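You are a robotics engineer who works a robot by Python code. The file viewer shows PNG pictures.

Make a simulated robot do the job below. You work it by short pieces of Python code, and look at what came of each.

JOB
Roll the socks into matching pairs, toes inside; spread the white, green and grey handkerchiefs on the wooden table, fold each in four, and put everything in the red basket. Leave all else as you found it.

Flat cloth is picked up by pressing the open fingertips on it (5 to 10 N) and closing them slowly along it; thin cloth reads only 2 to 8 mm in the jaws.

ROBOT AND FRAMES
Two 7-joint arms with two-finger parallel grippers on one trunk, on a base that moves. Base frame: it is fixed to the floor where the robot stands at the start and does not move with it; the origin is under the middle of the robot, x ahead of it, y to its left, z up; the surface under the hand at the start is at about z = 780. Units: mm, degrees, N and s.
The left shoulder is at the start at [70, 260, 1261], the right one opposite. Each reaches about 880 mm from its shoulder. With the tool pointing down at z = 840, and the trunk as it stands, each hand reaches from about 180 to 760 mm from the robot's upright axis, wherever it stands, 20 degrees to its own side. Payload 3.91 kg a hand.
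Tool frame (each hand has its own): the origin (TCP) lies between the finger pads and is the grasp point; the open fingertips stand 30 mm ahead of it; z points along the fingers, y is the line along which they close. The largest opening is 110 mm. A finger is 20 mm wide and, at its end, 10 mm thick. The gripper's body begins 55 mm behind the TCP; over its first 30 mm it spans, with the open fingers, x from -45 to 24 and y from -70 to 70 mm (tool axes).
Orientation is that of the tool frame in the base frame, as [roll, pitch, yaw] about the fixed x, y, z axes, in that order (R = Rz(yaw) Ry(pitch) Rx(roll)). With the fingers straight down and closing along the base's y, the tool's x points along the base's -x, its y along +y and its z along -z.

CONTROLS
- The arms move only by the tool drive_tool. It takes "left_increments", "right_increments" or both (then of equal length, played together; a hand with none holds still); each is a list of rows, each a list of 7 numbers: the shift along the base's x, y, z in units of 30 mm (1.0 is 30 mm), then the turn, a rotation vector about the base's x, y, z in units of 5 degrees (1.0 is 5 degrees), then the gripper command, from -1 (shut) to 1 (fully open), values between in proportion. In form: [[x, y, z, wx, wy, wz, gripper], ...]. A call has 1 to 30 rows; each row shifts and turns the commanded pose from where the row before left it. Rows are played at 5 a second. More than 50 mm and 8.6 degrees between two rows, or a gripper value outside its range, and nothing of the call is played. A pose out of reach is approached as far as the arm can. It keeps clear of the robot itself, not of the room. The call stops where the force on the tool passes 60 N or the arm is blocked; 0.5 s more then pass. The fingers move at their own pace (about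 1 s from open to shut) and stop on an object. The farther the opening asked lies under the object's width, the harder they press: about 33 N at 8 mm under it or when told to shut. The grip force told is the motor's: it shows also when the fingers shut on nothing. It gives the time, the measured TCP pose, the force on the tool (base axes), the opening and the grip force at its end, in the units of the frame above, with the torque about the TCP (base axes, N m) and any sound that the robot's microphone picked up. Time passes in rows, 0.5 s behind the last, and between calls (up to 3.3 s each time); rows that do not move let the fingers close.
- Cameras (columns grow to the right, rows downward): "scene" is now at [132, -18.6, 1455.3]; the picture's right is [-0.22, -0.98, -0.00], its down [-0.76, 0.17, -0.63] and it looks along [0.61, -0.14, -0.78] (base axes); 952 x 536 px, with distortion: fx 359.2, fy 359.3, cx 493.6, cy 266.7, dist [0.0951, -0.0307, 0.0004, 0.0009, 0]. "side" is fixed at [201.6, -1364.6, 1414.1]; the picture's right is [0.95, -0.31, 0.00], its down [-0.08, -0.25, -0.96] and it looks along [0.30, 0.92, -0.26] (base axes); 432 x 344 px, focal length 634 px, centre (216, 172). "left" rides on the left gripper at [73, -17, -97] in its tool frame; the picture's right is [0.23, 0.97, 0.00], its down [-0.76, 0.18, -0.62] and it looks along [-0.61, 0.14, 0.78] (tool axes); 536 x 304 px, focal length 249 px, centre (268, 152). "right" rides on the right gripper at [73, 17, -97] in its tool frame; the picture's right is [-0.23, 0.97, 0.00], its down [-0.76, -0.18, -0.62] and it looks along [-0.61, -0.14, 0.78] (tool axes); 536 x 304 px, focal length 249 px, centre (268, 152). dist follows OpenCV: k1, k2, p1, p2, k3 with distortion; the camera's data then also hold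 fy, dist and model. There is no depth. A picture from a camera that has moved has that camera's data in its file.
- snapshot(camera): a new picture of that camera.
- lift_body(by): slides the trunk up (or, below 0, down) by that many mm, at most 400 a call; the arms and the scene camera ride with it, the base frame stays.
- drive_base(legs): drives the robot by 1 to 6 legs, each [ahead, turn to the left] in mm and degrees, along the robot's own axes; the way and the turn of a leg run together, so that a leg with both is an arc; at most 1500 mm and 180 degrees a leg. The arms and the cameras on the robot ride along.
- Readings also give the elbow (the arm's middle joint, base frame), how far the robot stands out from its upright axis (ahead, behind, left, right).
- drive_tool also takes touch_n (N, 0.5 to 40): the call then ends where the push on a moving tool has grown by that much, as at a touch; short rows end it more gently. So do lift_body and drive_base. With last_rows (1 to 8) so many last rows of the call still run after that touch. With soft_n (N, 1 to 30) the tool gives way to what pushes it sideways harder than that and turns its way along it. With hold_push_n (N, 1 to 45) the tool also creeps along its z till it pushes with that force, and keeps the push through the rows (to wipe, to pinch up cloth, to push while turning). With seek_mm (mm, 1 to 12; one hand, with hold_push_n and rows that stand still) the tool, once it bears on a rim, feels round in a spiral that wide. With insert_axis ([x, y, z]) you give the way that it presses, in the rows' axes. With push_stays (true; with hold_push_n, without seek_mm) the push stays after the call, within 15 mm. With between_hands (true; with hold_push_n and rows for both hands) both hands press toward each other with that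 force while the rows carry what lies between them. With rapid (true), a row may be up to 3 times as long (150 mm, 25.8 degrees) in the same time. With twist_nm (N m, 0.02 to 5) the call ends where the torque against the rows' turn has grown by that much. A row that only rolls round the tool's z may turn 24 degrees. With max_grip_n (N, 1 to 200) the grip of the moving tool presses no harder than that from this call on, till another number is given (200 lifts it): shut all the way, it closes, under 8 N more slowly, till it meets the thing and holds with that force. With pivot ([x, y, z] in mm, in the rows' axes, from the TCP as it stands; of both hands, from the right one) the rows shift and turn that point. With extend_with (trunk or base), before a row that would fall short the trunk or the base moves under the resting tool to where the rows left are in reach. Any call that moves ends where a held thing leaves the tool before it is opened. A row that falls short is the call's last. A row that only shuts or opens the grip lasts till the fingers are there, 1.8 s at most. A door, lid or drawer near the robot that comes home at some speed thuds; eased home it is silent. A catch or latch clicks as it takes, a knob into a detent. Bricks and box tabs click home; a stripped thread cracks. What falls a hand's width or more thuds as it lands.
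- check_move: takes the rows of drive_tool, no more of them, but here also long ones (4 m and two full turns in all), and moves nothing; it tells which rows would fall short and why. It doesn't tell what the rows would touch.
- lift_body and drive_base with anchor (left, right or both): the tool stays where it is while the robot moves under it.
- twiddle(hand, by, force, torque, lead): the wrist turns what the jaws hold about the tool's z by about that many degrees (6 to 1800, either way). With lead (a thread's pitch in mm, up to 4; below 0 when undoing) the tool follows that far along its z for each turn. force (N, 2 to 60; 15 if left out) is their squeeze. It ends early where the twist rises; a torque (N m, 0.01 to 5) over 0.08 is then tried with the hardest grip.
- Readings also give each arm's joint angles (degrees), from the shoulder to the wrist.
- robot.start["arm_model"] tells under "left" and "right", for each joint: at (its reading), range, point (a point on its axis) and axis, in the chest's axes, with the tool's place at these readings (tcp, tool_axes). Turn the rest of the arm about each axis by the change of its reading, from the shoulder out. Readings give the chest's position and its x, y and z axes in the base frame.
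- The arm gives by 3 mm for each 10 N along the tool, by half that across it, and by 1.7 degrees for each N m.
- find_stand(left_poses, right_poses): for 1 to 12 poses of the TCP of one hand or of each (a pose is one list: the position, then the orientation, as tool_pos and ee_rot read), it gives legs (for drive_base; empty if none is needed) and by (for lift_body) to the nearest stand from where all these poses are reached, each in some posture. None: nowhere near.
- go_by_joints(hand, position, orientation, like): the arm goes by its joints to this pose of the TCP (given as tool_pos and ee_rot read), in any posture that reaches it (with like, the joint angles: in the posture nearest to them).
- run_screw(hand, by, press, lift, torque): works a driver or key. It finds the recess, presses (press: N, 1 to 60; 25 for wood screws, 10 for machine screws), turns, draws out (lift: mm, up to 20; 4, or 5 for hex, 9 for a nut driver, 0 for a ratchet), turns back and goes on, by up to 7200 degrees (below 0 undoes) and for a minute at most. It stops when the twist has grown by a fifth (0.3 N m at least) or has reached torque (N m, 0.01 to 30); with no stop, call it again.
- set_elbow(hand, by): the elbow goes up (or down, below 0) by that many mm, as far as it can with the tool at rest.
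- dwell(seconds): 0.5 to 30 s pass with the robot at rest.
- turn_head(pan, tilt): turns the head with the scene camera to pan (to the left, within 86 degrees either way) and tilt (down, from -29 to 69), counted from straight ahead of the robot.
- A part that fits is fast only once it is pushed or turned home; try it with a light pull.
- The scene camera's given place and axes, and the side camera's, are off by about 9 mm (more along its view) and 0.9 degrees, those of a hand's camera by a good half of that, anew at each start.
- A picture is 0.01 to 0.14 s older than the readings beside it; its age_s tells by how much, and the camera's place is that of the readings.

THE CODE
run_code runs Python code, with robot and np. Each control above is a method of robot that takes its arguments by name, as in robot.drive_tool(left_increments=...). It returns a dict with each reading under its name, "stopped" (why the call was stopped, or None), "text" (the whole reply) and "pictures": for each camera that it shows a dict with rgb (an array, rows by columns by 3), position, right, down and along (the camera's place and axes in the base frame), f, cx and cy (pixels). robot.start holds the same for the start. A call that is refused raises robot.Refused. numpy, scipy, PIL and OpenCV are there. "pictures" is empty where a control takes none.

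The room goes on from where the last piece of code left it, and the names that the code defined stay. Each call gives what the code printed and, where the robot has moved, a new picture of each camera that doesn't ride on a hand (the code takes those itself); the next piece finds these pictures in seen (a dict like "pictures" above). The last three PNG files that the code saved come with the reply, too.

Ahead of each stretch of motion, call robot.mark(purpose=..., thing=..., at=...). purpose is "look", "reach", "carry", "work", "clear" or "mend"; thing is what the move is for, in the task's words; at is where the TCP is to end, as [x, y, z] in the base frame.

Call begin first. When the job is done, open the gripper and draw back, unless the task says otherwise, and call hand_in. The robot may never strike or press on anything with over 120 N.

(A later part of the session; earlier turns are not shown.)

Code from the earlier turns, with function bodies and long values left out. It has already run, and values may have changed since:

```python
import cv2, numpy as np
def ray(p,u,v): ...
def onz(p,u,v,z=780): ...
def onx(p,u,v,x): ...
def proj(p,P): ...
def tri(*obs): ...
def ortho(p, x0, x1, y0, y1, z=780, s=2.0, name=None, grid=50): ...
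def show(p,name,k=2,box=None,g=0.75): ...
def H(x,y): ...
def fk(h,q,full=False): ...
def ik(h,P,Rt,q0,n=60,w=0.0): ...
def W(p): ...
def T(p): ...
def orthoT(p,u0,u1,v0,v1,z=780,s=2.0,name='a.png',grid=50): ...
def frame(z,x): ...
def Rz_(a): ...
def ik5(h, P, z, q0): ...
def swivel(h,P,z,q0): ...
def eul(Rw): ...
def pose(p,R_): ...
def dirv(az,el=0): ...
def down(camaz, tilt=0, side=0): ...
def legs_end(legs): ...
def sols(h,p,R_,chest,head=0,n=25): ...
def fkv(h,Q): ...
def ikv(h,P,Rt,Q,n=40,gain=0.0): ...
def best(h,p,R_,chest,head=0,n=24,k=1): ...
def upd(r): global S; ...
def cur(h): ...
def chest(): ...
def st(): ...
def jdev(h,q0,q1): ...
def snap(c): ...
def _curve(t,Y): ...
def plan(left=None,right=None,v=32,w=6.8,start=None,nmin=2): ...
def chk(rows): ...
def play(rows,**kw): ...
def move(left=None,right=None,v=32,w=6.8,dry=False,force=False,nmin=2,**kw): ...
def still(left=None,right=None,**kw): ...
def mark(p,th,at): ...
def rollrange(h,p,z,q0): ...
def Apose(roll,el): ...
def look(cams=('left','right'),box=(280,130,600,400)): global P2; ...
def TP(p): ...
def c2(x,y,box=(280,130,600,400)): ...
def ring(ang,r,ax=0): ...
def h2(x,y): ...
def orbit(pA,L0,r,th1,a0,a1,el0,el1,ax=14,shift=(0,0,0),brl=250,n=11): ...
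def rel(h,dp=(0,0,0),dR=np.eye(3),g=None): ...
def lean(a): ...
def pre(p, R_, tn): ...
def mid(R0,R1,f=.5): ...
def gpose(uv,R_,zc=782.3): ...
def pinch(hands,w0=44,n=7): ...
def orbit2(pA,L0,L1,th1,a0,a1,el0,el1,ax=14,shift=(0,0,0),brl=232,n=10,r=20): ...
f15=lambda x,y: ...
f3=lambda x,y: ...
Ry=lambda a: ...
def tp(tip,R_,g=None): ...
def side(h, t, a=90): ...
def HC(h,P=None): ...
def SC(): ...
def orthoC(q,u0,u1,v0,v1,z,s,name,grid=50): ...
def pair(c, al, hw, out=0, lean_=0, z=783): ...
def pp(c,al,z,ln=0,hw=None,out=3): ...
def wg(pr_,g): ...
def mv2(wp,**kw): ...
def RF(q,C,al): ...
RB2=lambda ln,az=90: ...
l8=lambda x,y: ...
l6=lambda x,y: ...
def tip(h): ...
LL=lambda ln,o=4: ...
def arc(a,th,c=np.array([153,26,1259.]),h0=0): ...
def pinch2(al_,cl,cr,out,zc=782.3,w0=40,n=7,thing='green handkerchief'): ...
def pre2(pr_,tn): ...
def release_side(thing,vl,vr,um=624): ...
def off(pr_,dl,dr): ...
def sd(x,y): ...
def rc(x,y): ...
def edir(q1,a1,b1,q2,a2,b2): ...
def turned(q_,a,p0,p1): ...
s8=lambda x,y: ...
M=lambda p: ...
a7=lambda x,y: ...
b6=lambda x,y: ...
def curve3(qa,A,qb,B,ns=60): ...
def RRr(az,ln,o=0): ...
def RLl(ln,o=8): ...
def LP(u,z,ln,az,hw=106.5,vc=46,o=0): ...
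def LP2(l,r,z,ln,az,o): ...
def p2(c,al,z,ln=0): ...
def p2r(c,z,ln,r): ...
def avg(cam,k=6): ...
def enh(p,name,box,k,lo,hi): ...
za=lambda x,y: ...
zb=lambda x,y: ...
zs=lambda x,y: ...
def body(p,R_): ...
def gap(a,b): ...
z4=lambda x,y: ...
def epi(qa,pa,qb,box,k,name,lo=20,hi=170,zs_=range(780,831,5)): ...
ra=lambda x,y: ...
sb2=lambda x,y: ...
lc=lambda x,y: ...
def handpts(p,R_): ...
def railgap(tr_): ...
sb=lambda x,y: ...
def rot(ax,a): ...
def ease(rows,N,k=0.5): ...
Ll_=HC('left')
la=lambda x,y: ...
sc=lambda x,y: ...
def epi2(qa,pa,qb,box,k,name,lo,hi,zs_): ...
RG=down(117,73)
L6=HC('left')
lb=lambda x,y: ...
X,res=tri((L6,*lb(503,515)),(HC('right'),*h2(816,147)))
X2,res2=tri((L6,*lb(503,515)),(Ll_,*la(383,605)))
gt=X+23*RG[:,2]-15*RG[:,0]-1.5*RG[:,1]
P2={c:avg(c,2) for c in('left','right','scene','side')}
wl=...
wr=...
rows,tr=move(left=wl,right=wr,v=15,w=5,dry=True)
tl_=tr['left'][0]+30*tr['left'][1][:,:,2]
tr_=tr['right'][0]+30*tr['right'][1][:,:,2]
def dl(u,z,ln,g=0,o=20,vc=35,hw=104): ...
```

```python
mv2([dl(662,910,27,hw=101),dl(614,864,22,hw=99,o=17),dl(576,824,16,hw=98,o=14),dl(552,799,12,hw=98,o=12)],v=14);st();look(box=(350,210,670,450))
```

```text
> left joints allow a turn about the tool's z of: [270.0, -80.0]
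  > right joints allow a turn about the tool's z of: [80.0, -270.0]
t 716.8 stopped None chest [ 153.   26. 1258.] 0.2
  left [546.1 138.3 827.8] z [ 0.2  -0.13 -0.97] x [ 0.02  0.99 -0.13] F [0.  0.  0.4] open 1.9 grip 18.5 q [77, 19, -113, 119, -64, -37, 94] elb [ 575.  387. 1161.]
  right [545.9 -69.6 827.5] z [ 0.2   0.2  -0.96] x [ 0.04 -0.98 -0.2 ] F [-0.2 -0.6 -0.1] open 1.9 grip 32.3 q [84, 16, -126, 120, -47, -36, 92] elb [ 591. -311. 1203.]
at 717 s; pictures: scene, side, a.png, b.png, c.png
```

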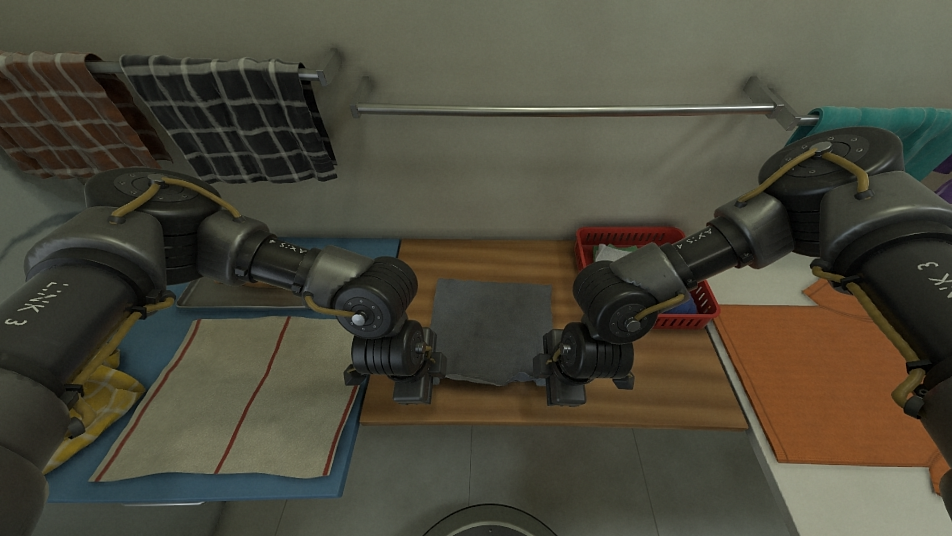

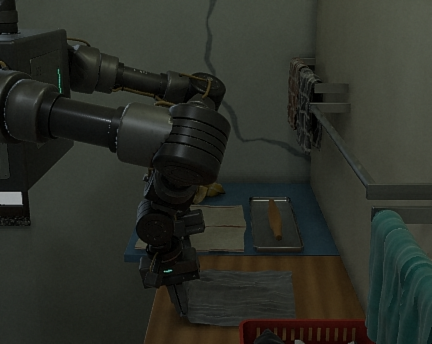

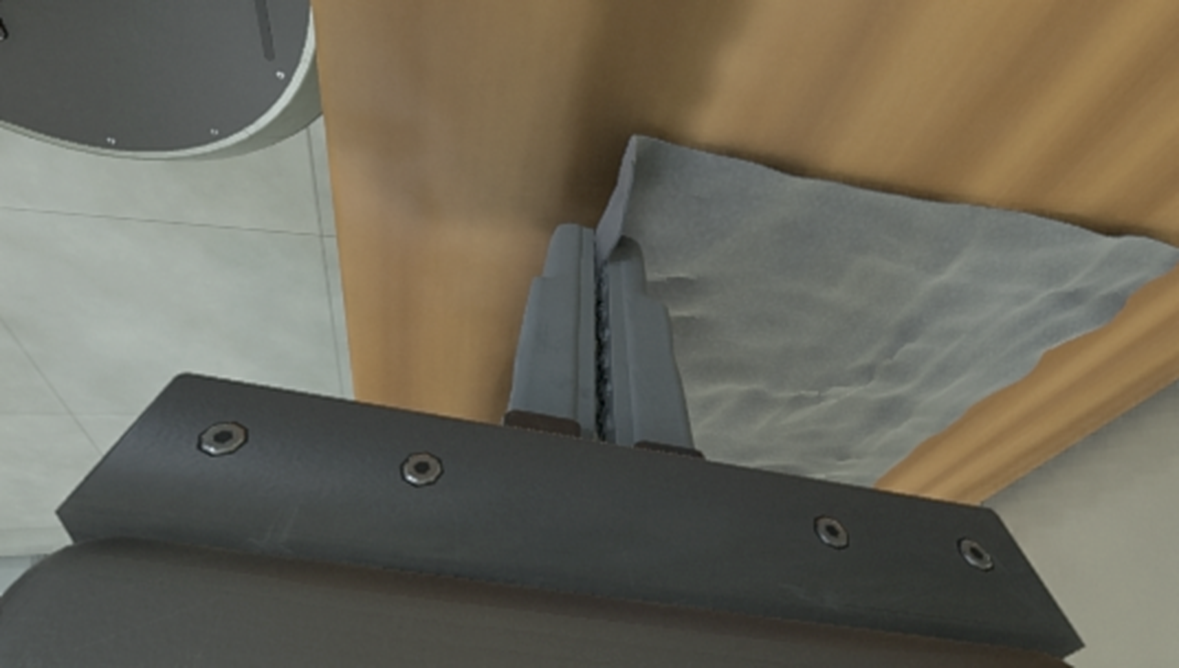

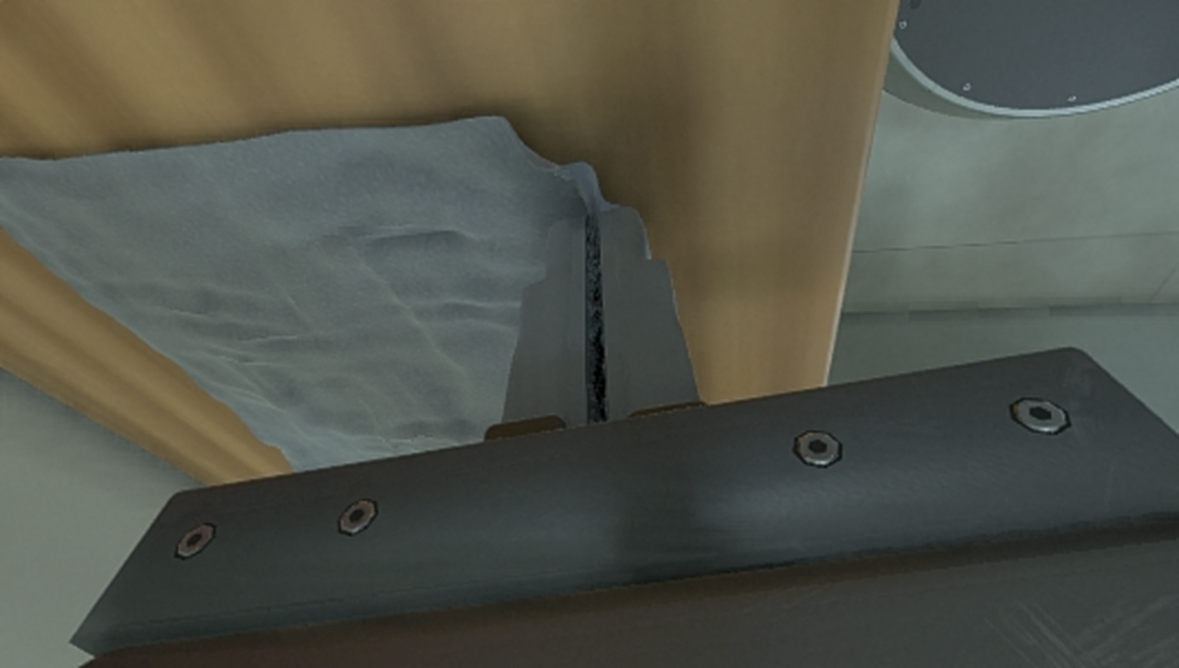

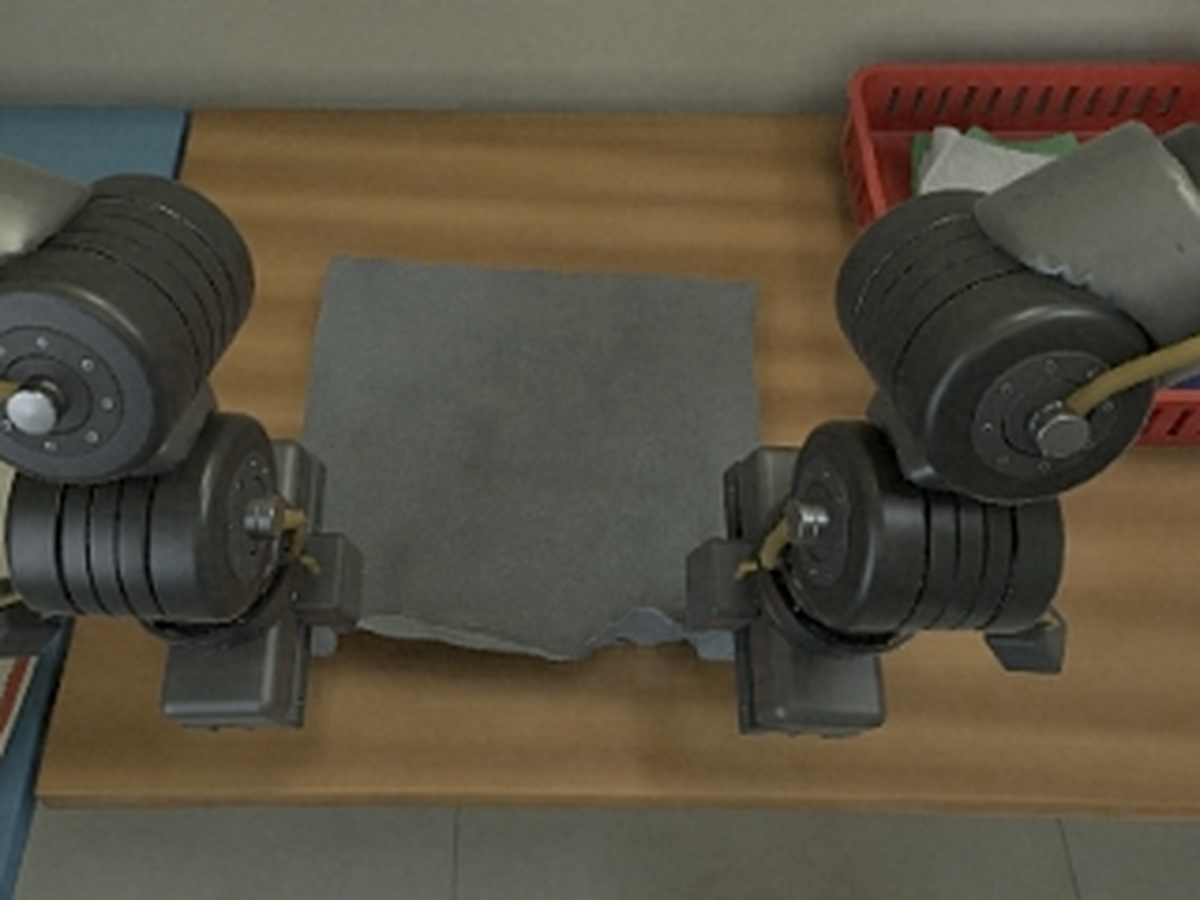

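```python
mark('clear','grey handkerchief',(560,35,880))
mv2([dl(546,797,11,12,hw=102,o=12),dl(536,798,10,26,hw=107,o=10),dl(520,806,8,32,hw=114,o=8)],v=8)
mv2([dl(522,835,6,36,hw=122,o=7),dl(575,865,2,40,hw=128,o=5)],v=24);st();look(box=(350,210,670,450))
```

```text
> left joints allow a turn about the tool's z of: [270.0, -70.0]
  > right joints allow a turn about the tool's z of: [70.0, -270.0]
  > left joints allow a turn about the tool's z of: [260.0, -80.0]
  > right joints allow a turn about the tool's z of: [70.0, -270.0]
t 720.3 stopped None chest [ 153.   26. 1257.] 0.2
  left [573.6 167.3 895.1] z [ 0.04 -0.14 -0.99] x [ 0.    0.99 -0.14] F [-0.3  0.2  0.6] open 39.7 grip 0.2 q [86, 26, -108, 119, -66, -14, 90] elb [ 572.  427. 1226.]
  right [574.3 -95.6 895.3] z [ 0.04  0.09 -1.  ] x [ 0.   -1.   -0.09] F [-0.1 -0.3  0. ] open 39.7 grip 0.0 q [96, 17, -122, 118, -56, -12, 97] elb [ 593. -319. 1278.]
at 720 s; pictures: scene, side, a.png, b.png, c.png
```

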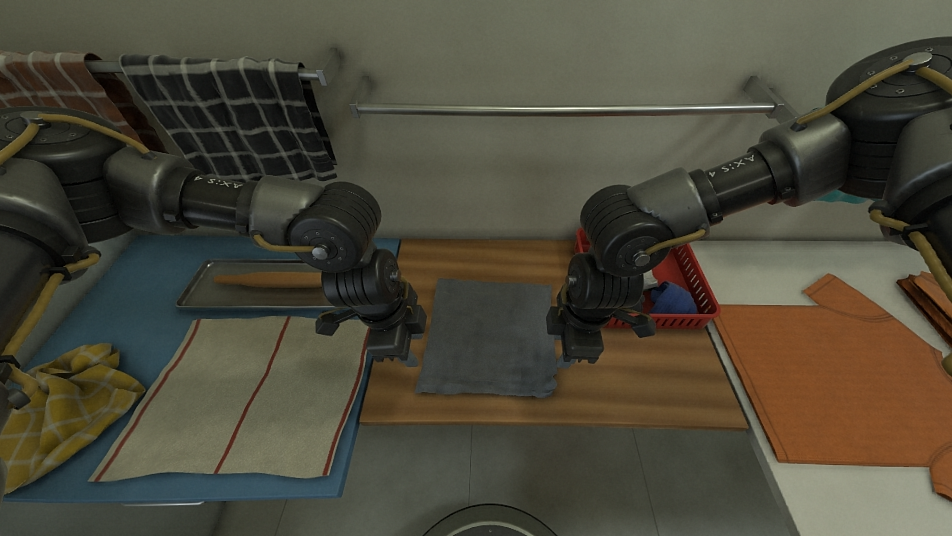

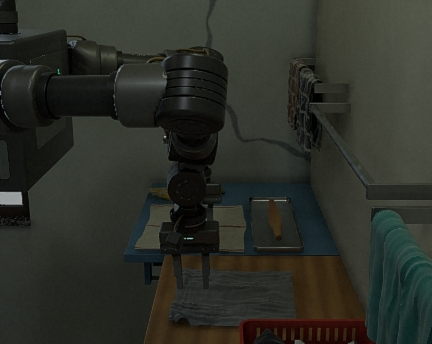

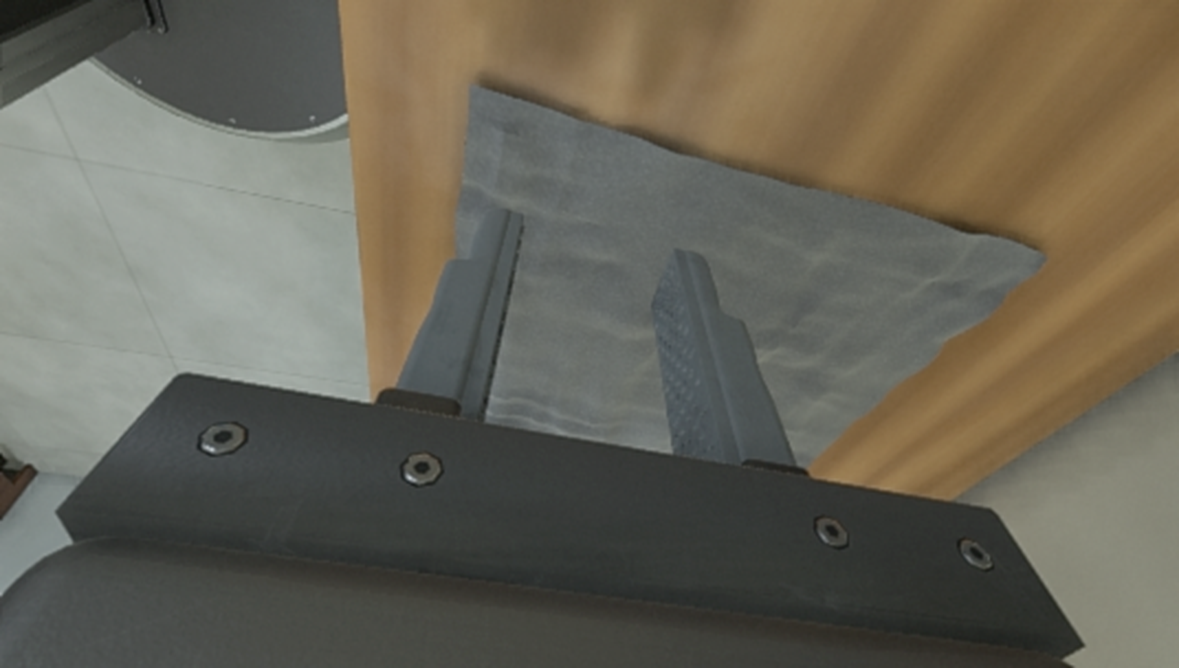

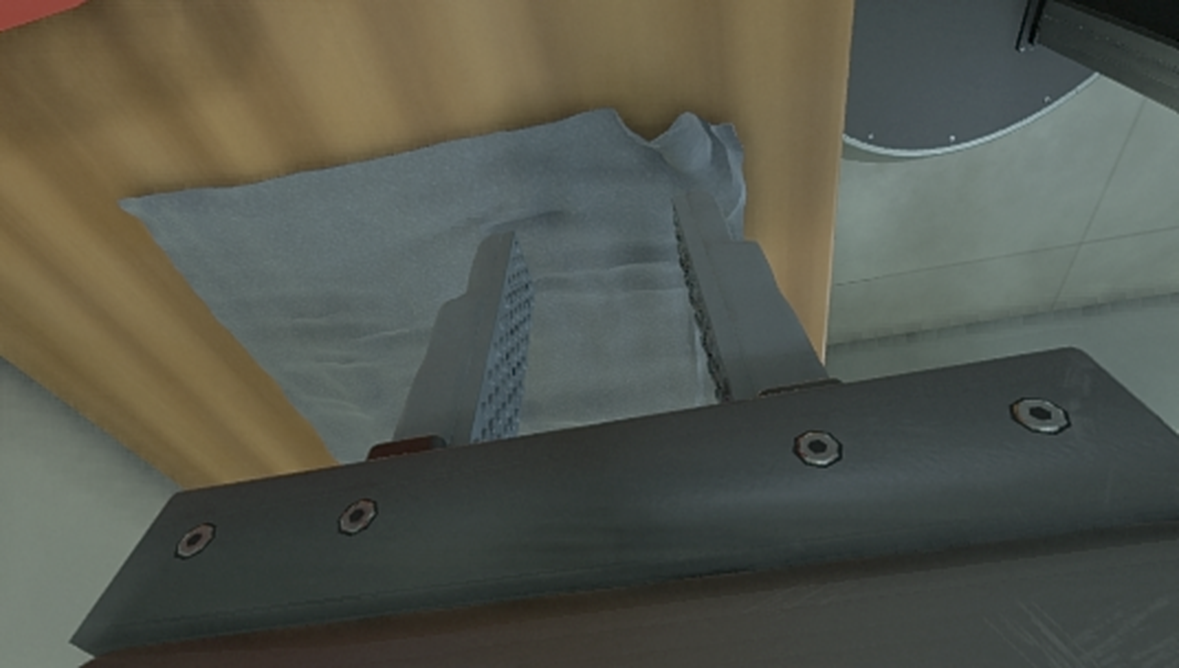

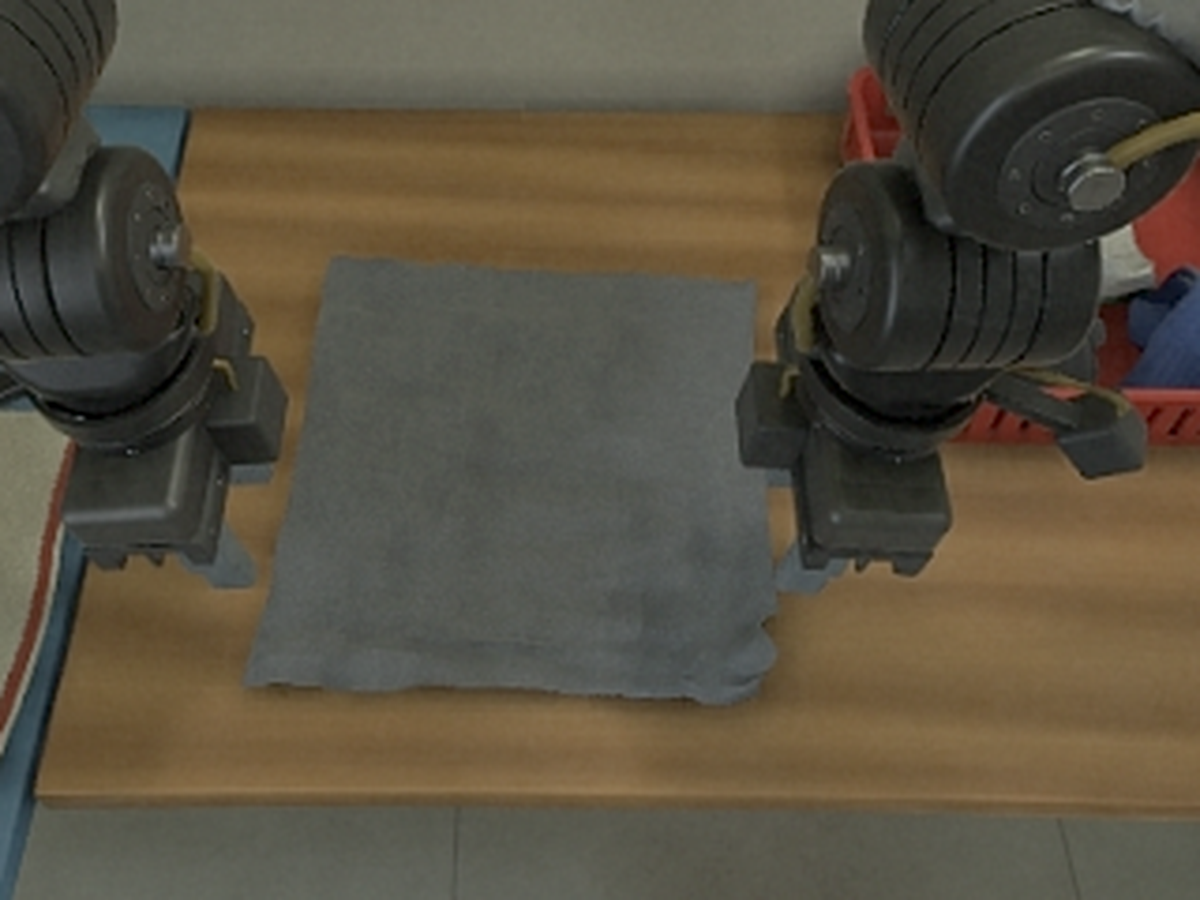

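```python
P2={c:avg(c,6) for c in('left','right','scene','side')}
ortho(HC('right'),490,830,-140,200,782,3.2,'a.png',20);ortho(HC('left'),490,830,-140,200,782,3.2,'b.png',20)
enh(P2['right'],'c.png',(260,35,350,115),12,30,140)
```

```text
at 720 s; pictures: a.png, b.png, c.png
```

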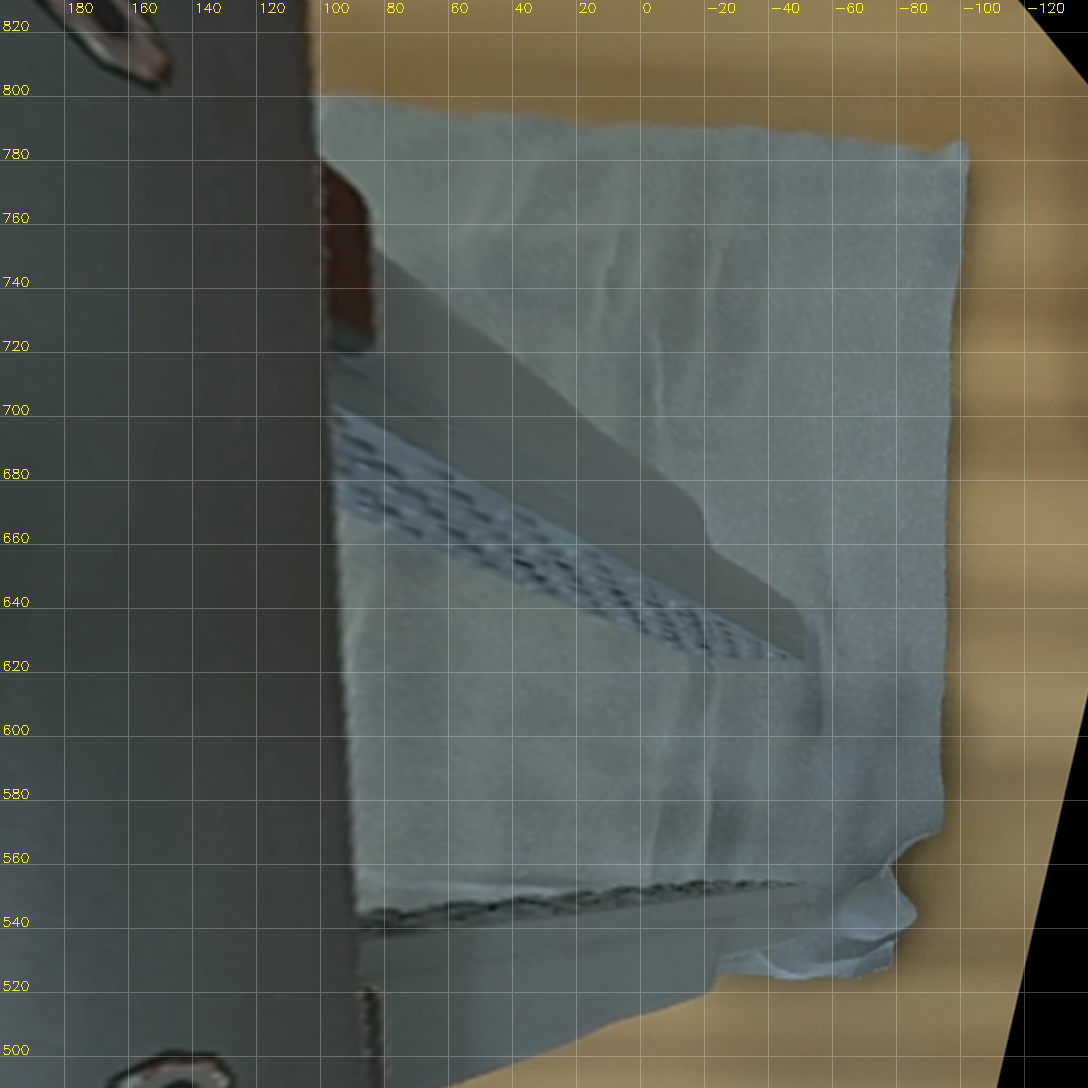

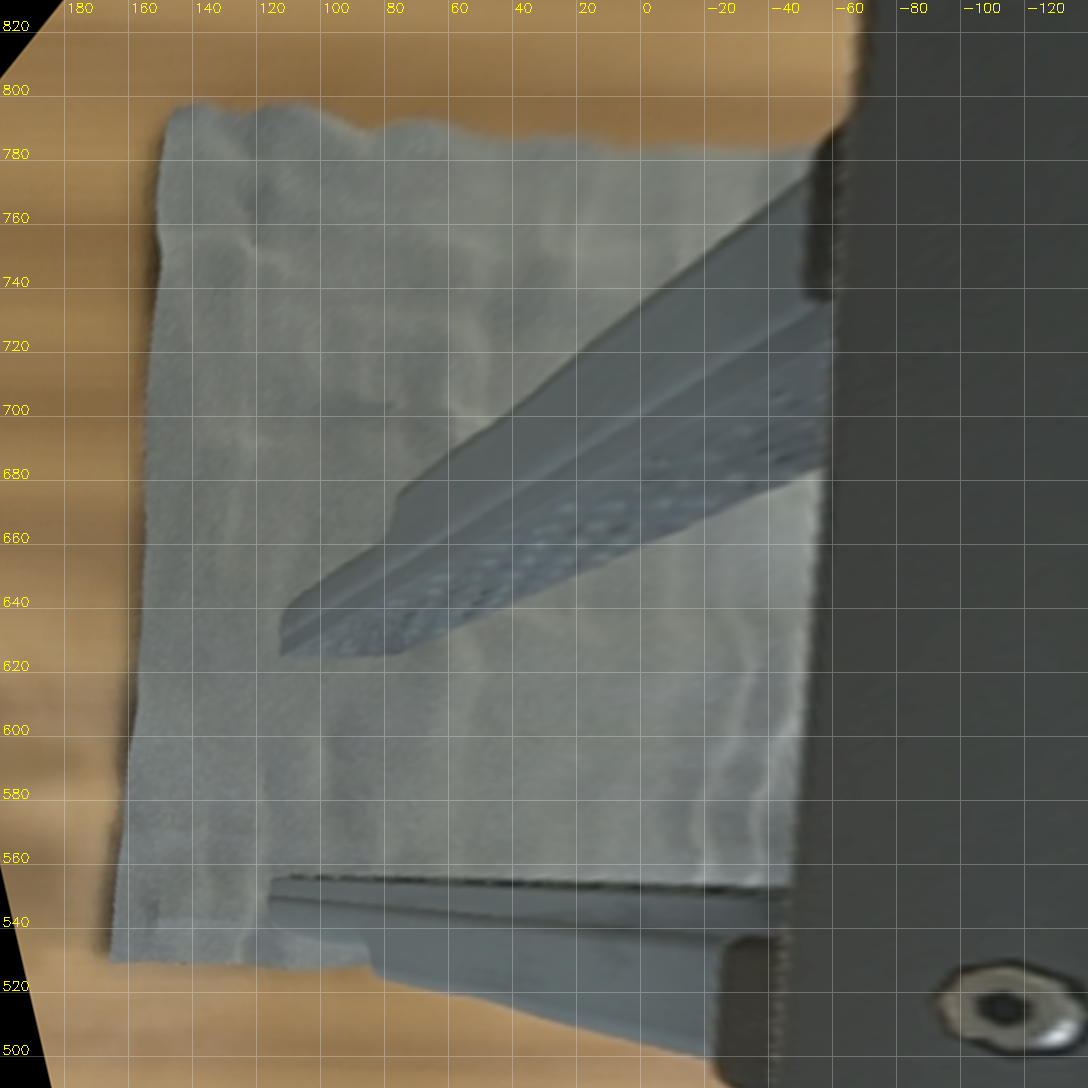

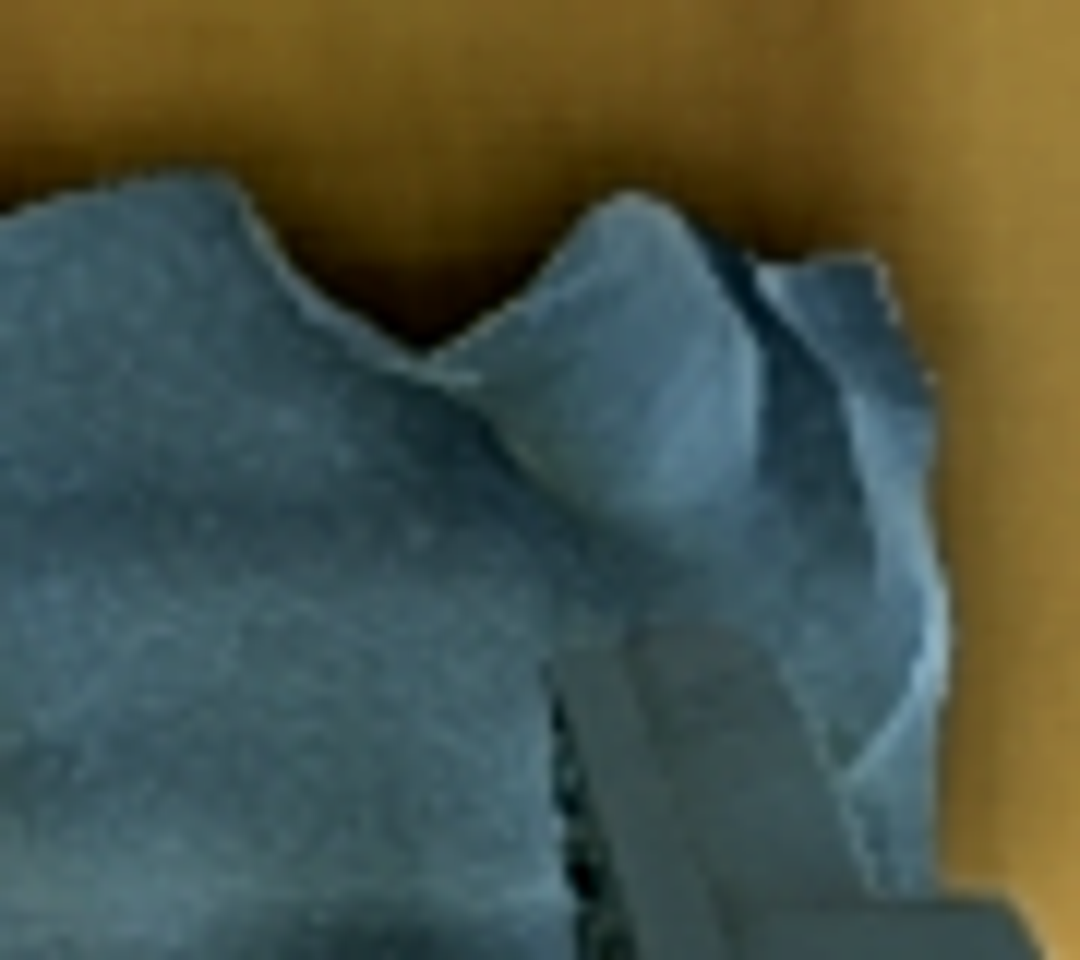

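```python
A1=Rz_(-2.3)@down(90,3);gl=gpose((663,140),A1,782.3)
Rs_=down(-128,28);s0=gpose((584,-30),Rs_,782.5)
mark('reach','grey handkerchief',gl)
move(left=[(gl+[-12,4,30],A1,40),(gl+[0,0,0.3],A1,40)],right=[(s0+[-4,-14,32],down(-116,19),26),(s0+[0,0,0.5],Rs_,20)],v=20)
mark('work','grey handkerchief',s0+88*dirv(-131))
dd=dirv(-131)
rr=[[0,0,0,0,0,0,20/55-1]]*3+[[*(W(dd*8)/30),0,0,0,20/55-1]]*11
rl=[[0,0,0,0,0,0,40/55-1]]*14
r=play({'left_increments':np.array(rl),'right_increments':np.array(rr)},hold_push_n=4.5);st();look(box=(350,210,670,450))
```

```text
> left joints allow a turn about the tool's z of: [250.0, -110.0]
  > right joints allow a turn about the tool's z of: [70.0, -290.0]
  > left joints allow a turn about the tool's z of: [250.0, -110.0]
  > right joints allow a turn about the tool's z of: [80.0, -270.0]
t 725.7 stopped None chest [ 151.   27. 1258.] 0.2
  left [662.1 142.  810.7] z [ 0.   -0.05 -1.  ] x [ 0.04  1.   -0.05] F [1.3 1.3 3.4] open 39.4 grip 0.1 q [80, 14, -112, 85, -62, -7, 68] elb [ 587.  350. 1179.]
  right [523.9 -99.4 811.5] z [ 0.3   0.39 -0.87] x [-0.54 -0.69 -0.49] F [ 3.6  3.8 23.6] open 19.8 grip 0.0 q [70, 36, -121, 125, -24, -47, 97] elb [ 523. -431. 1132.]
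at 726 s; pictures: scene, side, a.png, b.png, c.png
```

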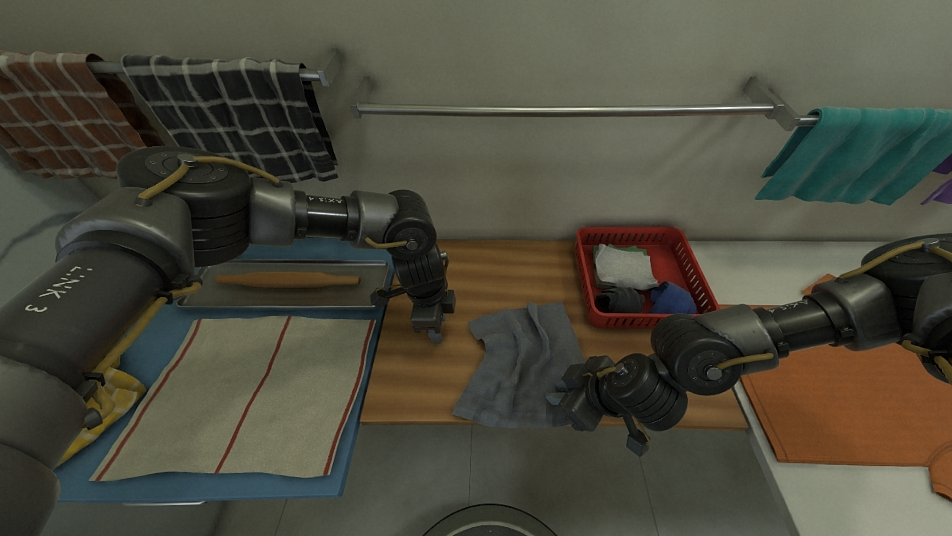

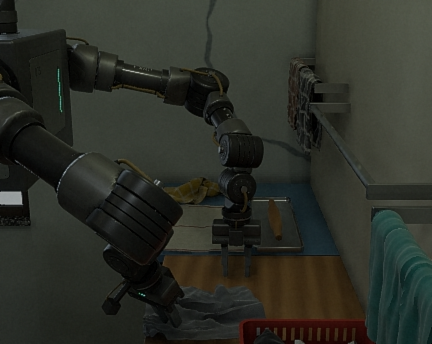

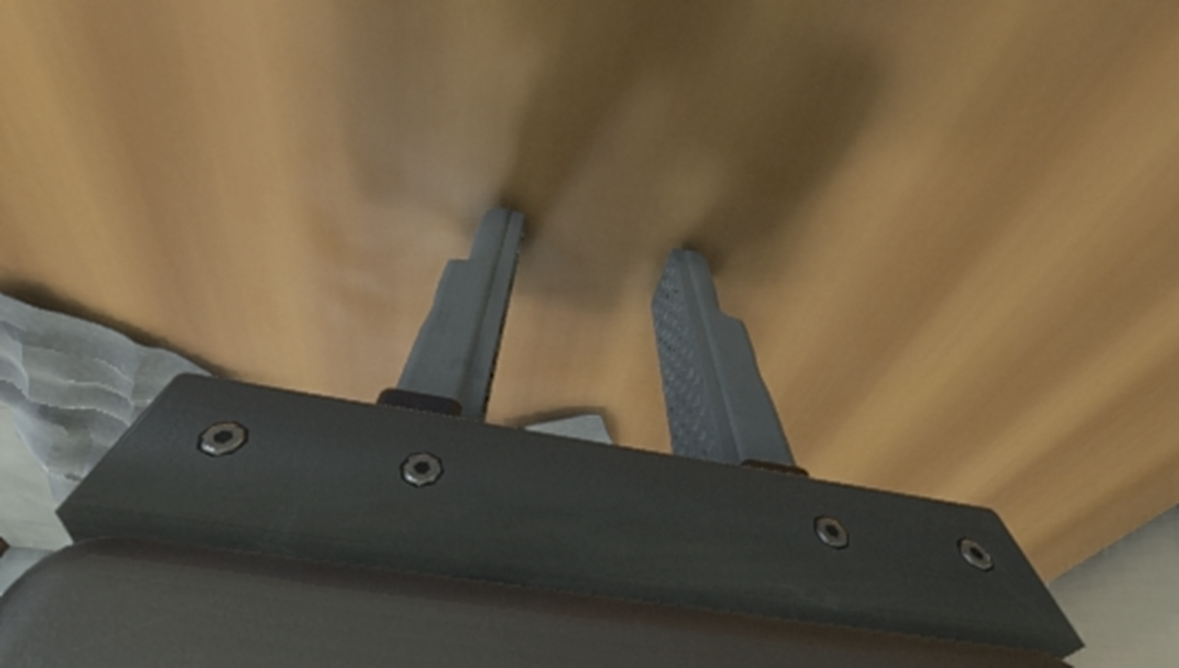

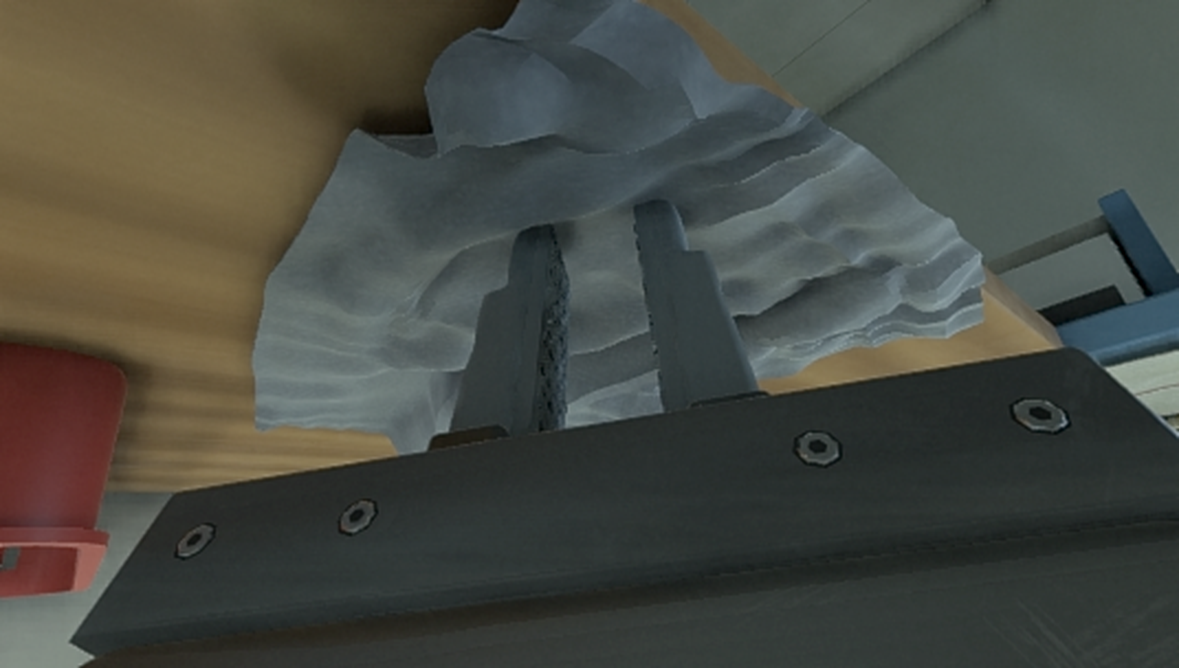

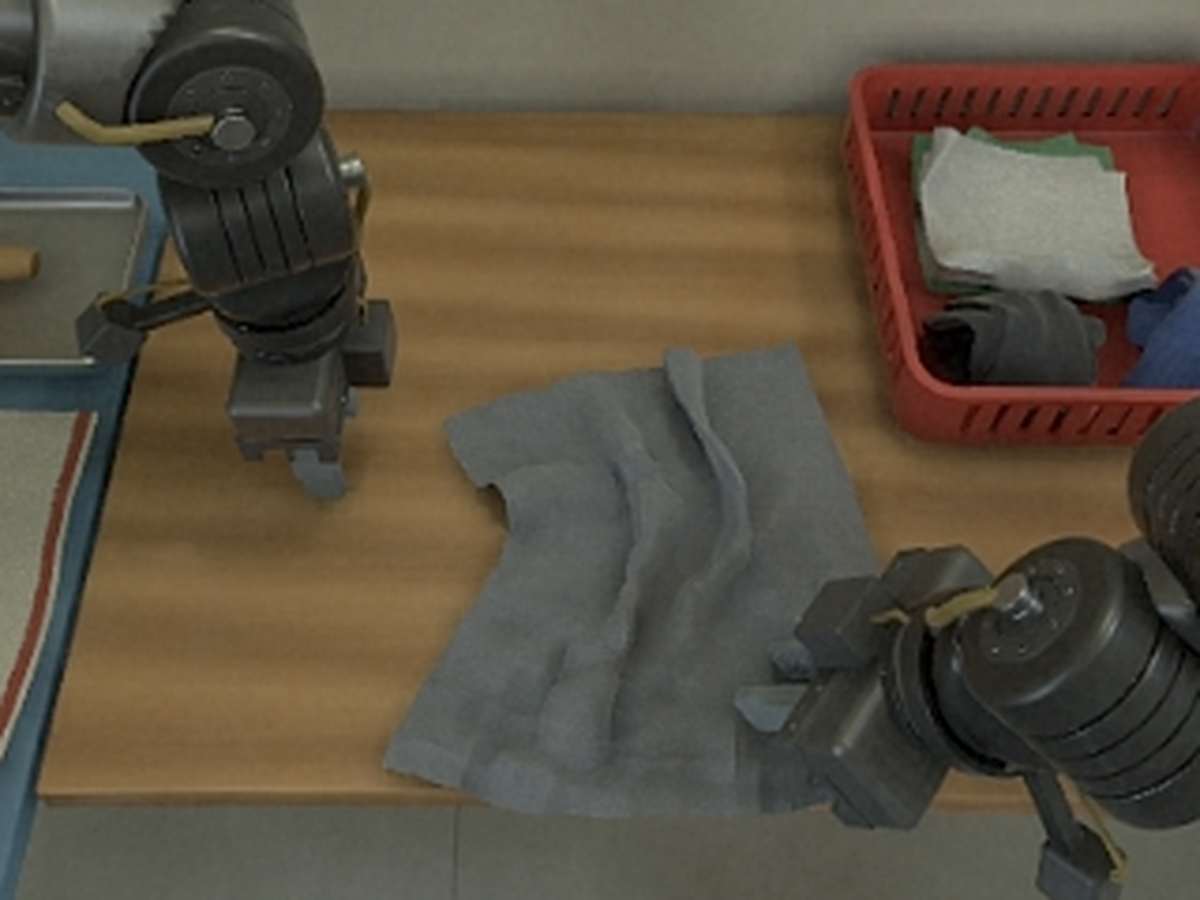

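```python
Sc=SC();B_=(350,210,670,450)
FL=onz(Sc,*c2(445,422,B_),782);FR=onz(Sc,*c2(795,345,B_),782);NL=onz(Sc,*c2(385,765,B_),782);print(FL.round(),FR.round(),NL.round())
mark('mend','grey handkerchief',FL+[-15,0,90])
tr0=tip('right');tl0=tip('left')
move(left=[tp(tl0+[0,0,14],A1,38),tp(tl0+[4,-25,45],down(95,4),32),tp(FL+[-18,8,62],down(104,6),26)],
     right=[tp(tr0+[0,0,16],Rs_,20),tp((590,-92,850),down(-108,18),22),tp(FR+[-25,12,80],down(-82,8),26)],v=24);st()
P2={c:avg(c,4) for c in('left','right','scene','side')}
ortho(HC('right'),460,780,-180,140,782,3.3,'a.png',20);ortho(HC('left'),460,780,-180,140,782,3.3,'b.png',20);ortho(SC(),460,780,-180,140,782,3.3,'c.png',20);print()
```

```text
[681.  79. 782.] [ 734. -125.  782.] [496.  98. 782.]
  > left joints allow a turn about the tool's z of: [280.0, -80.0]
  > right joints allow a turn about the tool's z of: [120.0, -240.0]
t 728.2 stopped None chest [ 153.   25. 1257.] 0.2
  left [662.2  88.3 873. ] z [ 0.02 -0.1  -0.99] x [-0.24  0.97 -0.1 ] F [-0.4  0.3  0.8] open 26.0 grip 0.1 q [83, 11, -104, 89, -69, -7, 91] elb [ 595.  332. 1203.]
  right [ 707.3 -121.4  881.6] z [-0.02  0.12 -0.99] x [ 0.13 -0.98 -0.12] F [ 0.1  0.4 -0.1] open 25.7 grip 0.0 q [95, 17, -125, 87, -50, 10, 64] elb [ 594. -316. 1271.]
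at 728 s; pictures: scene, side, a.png, b.png, c.png
```

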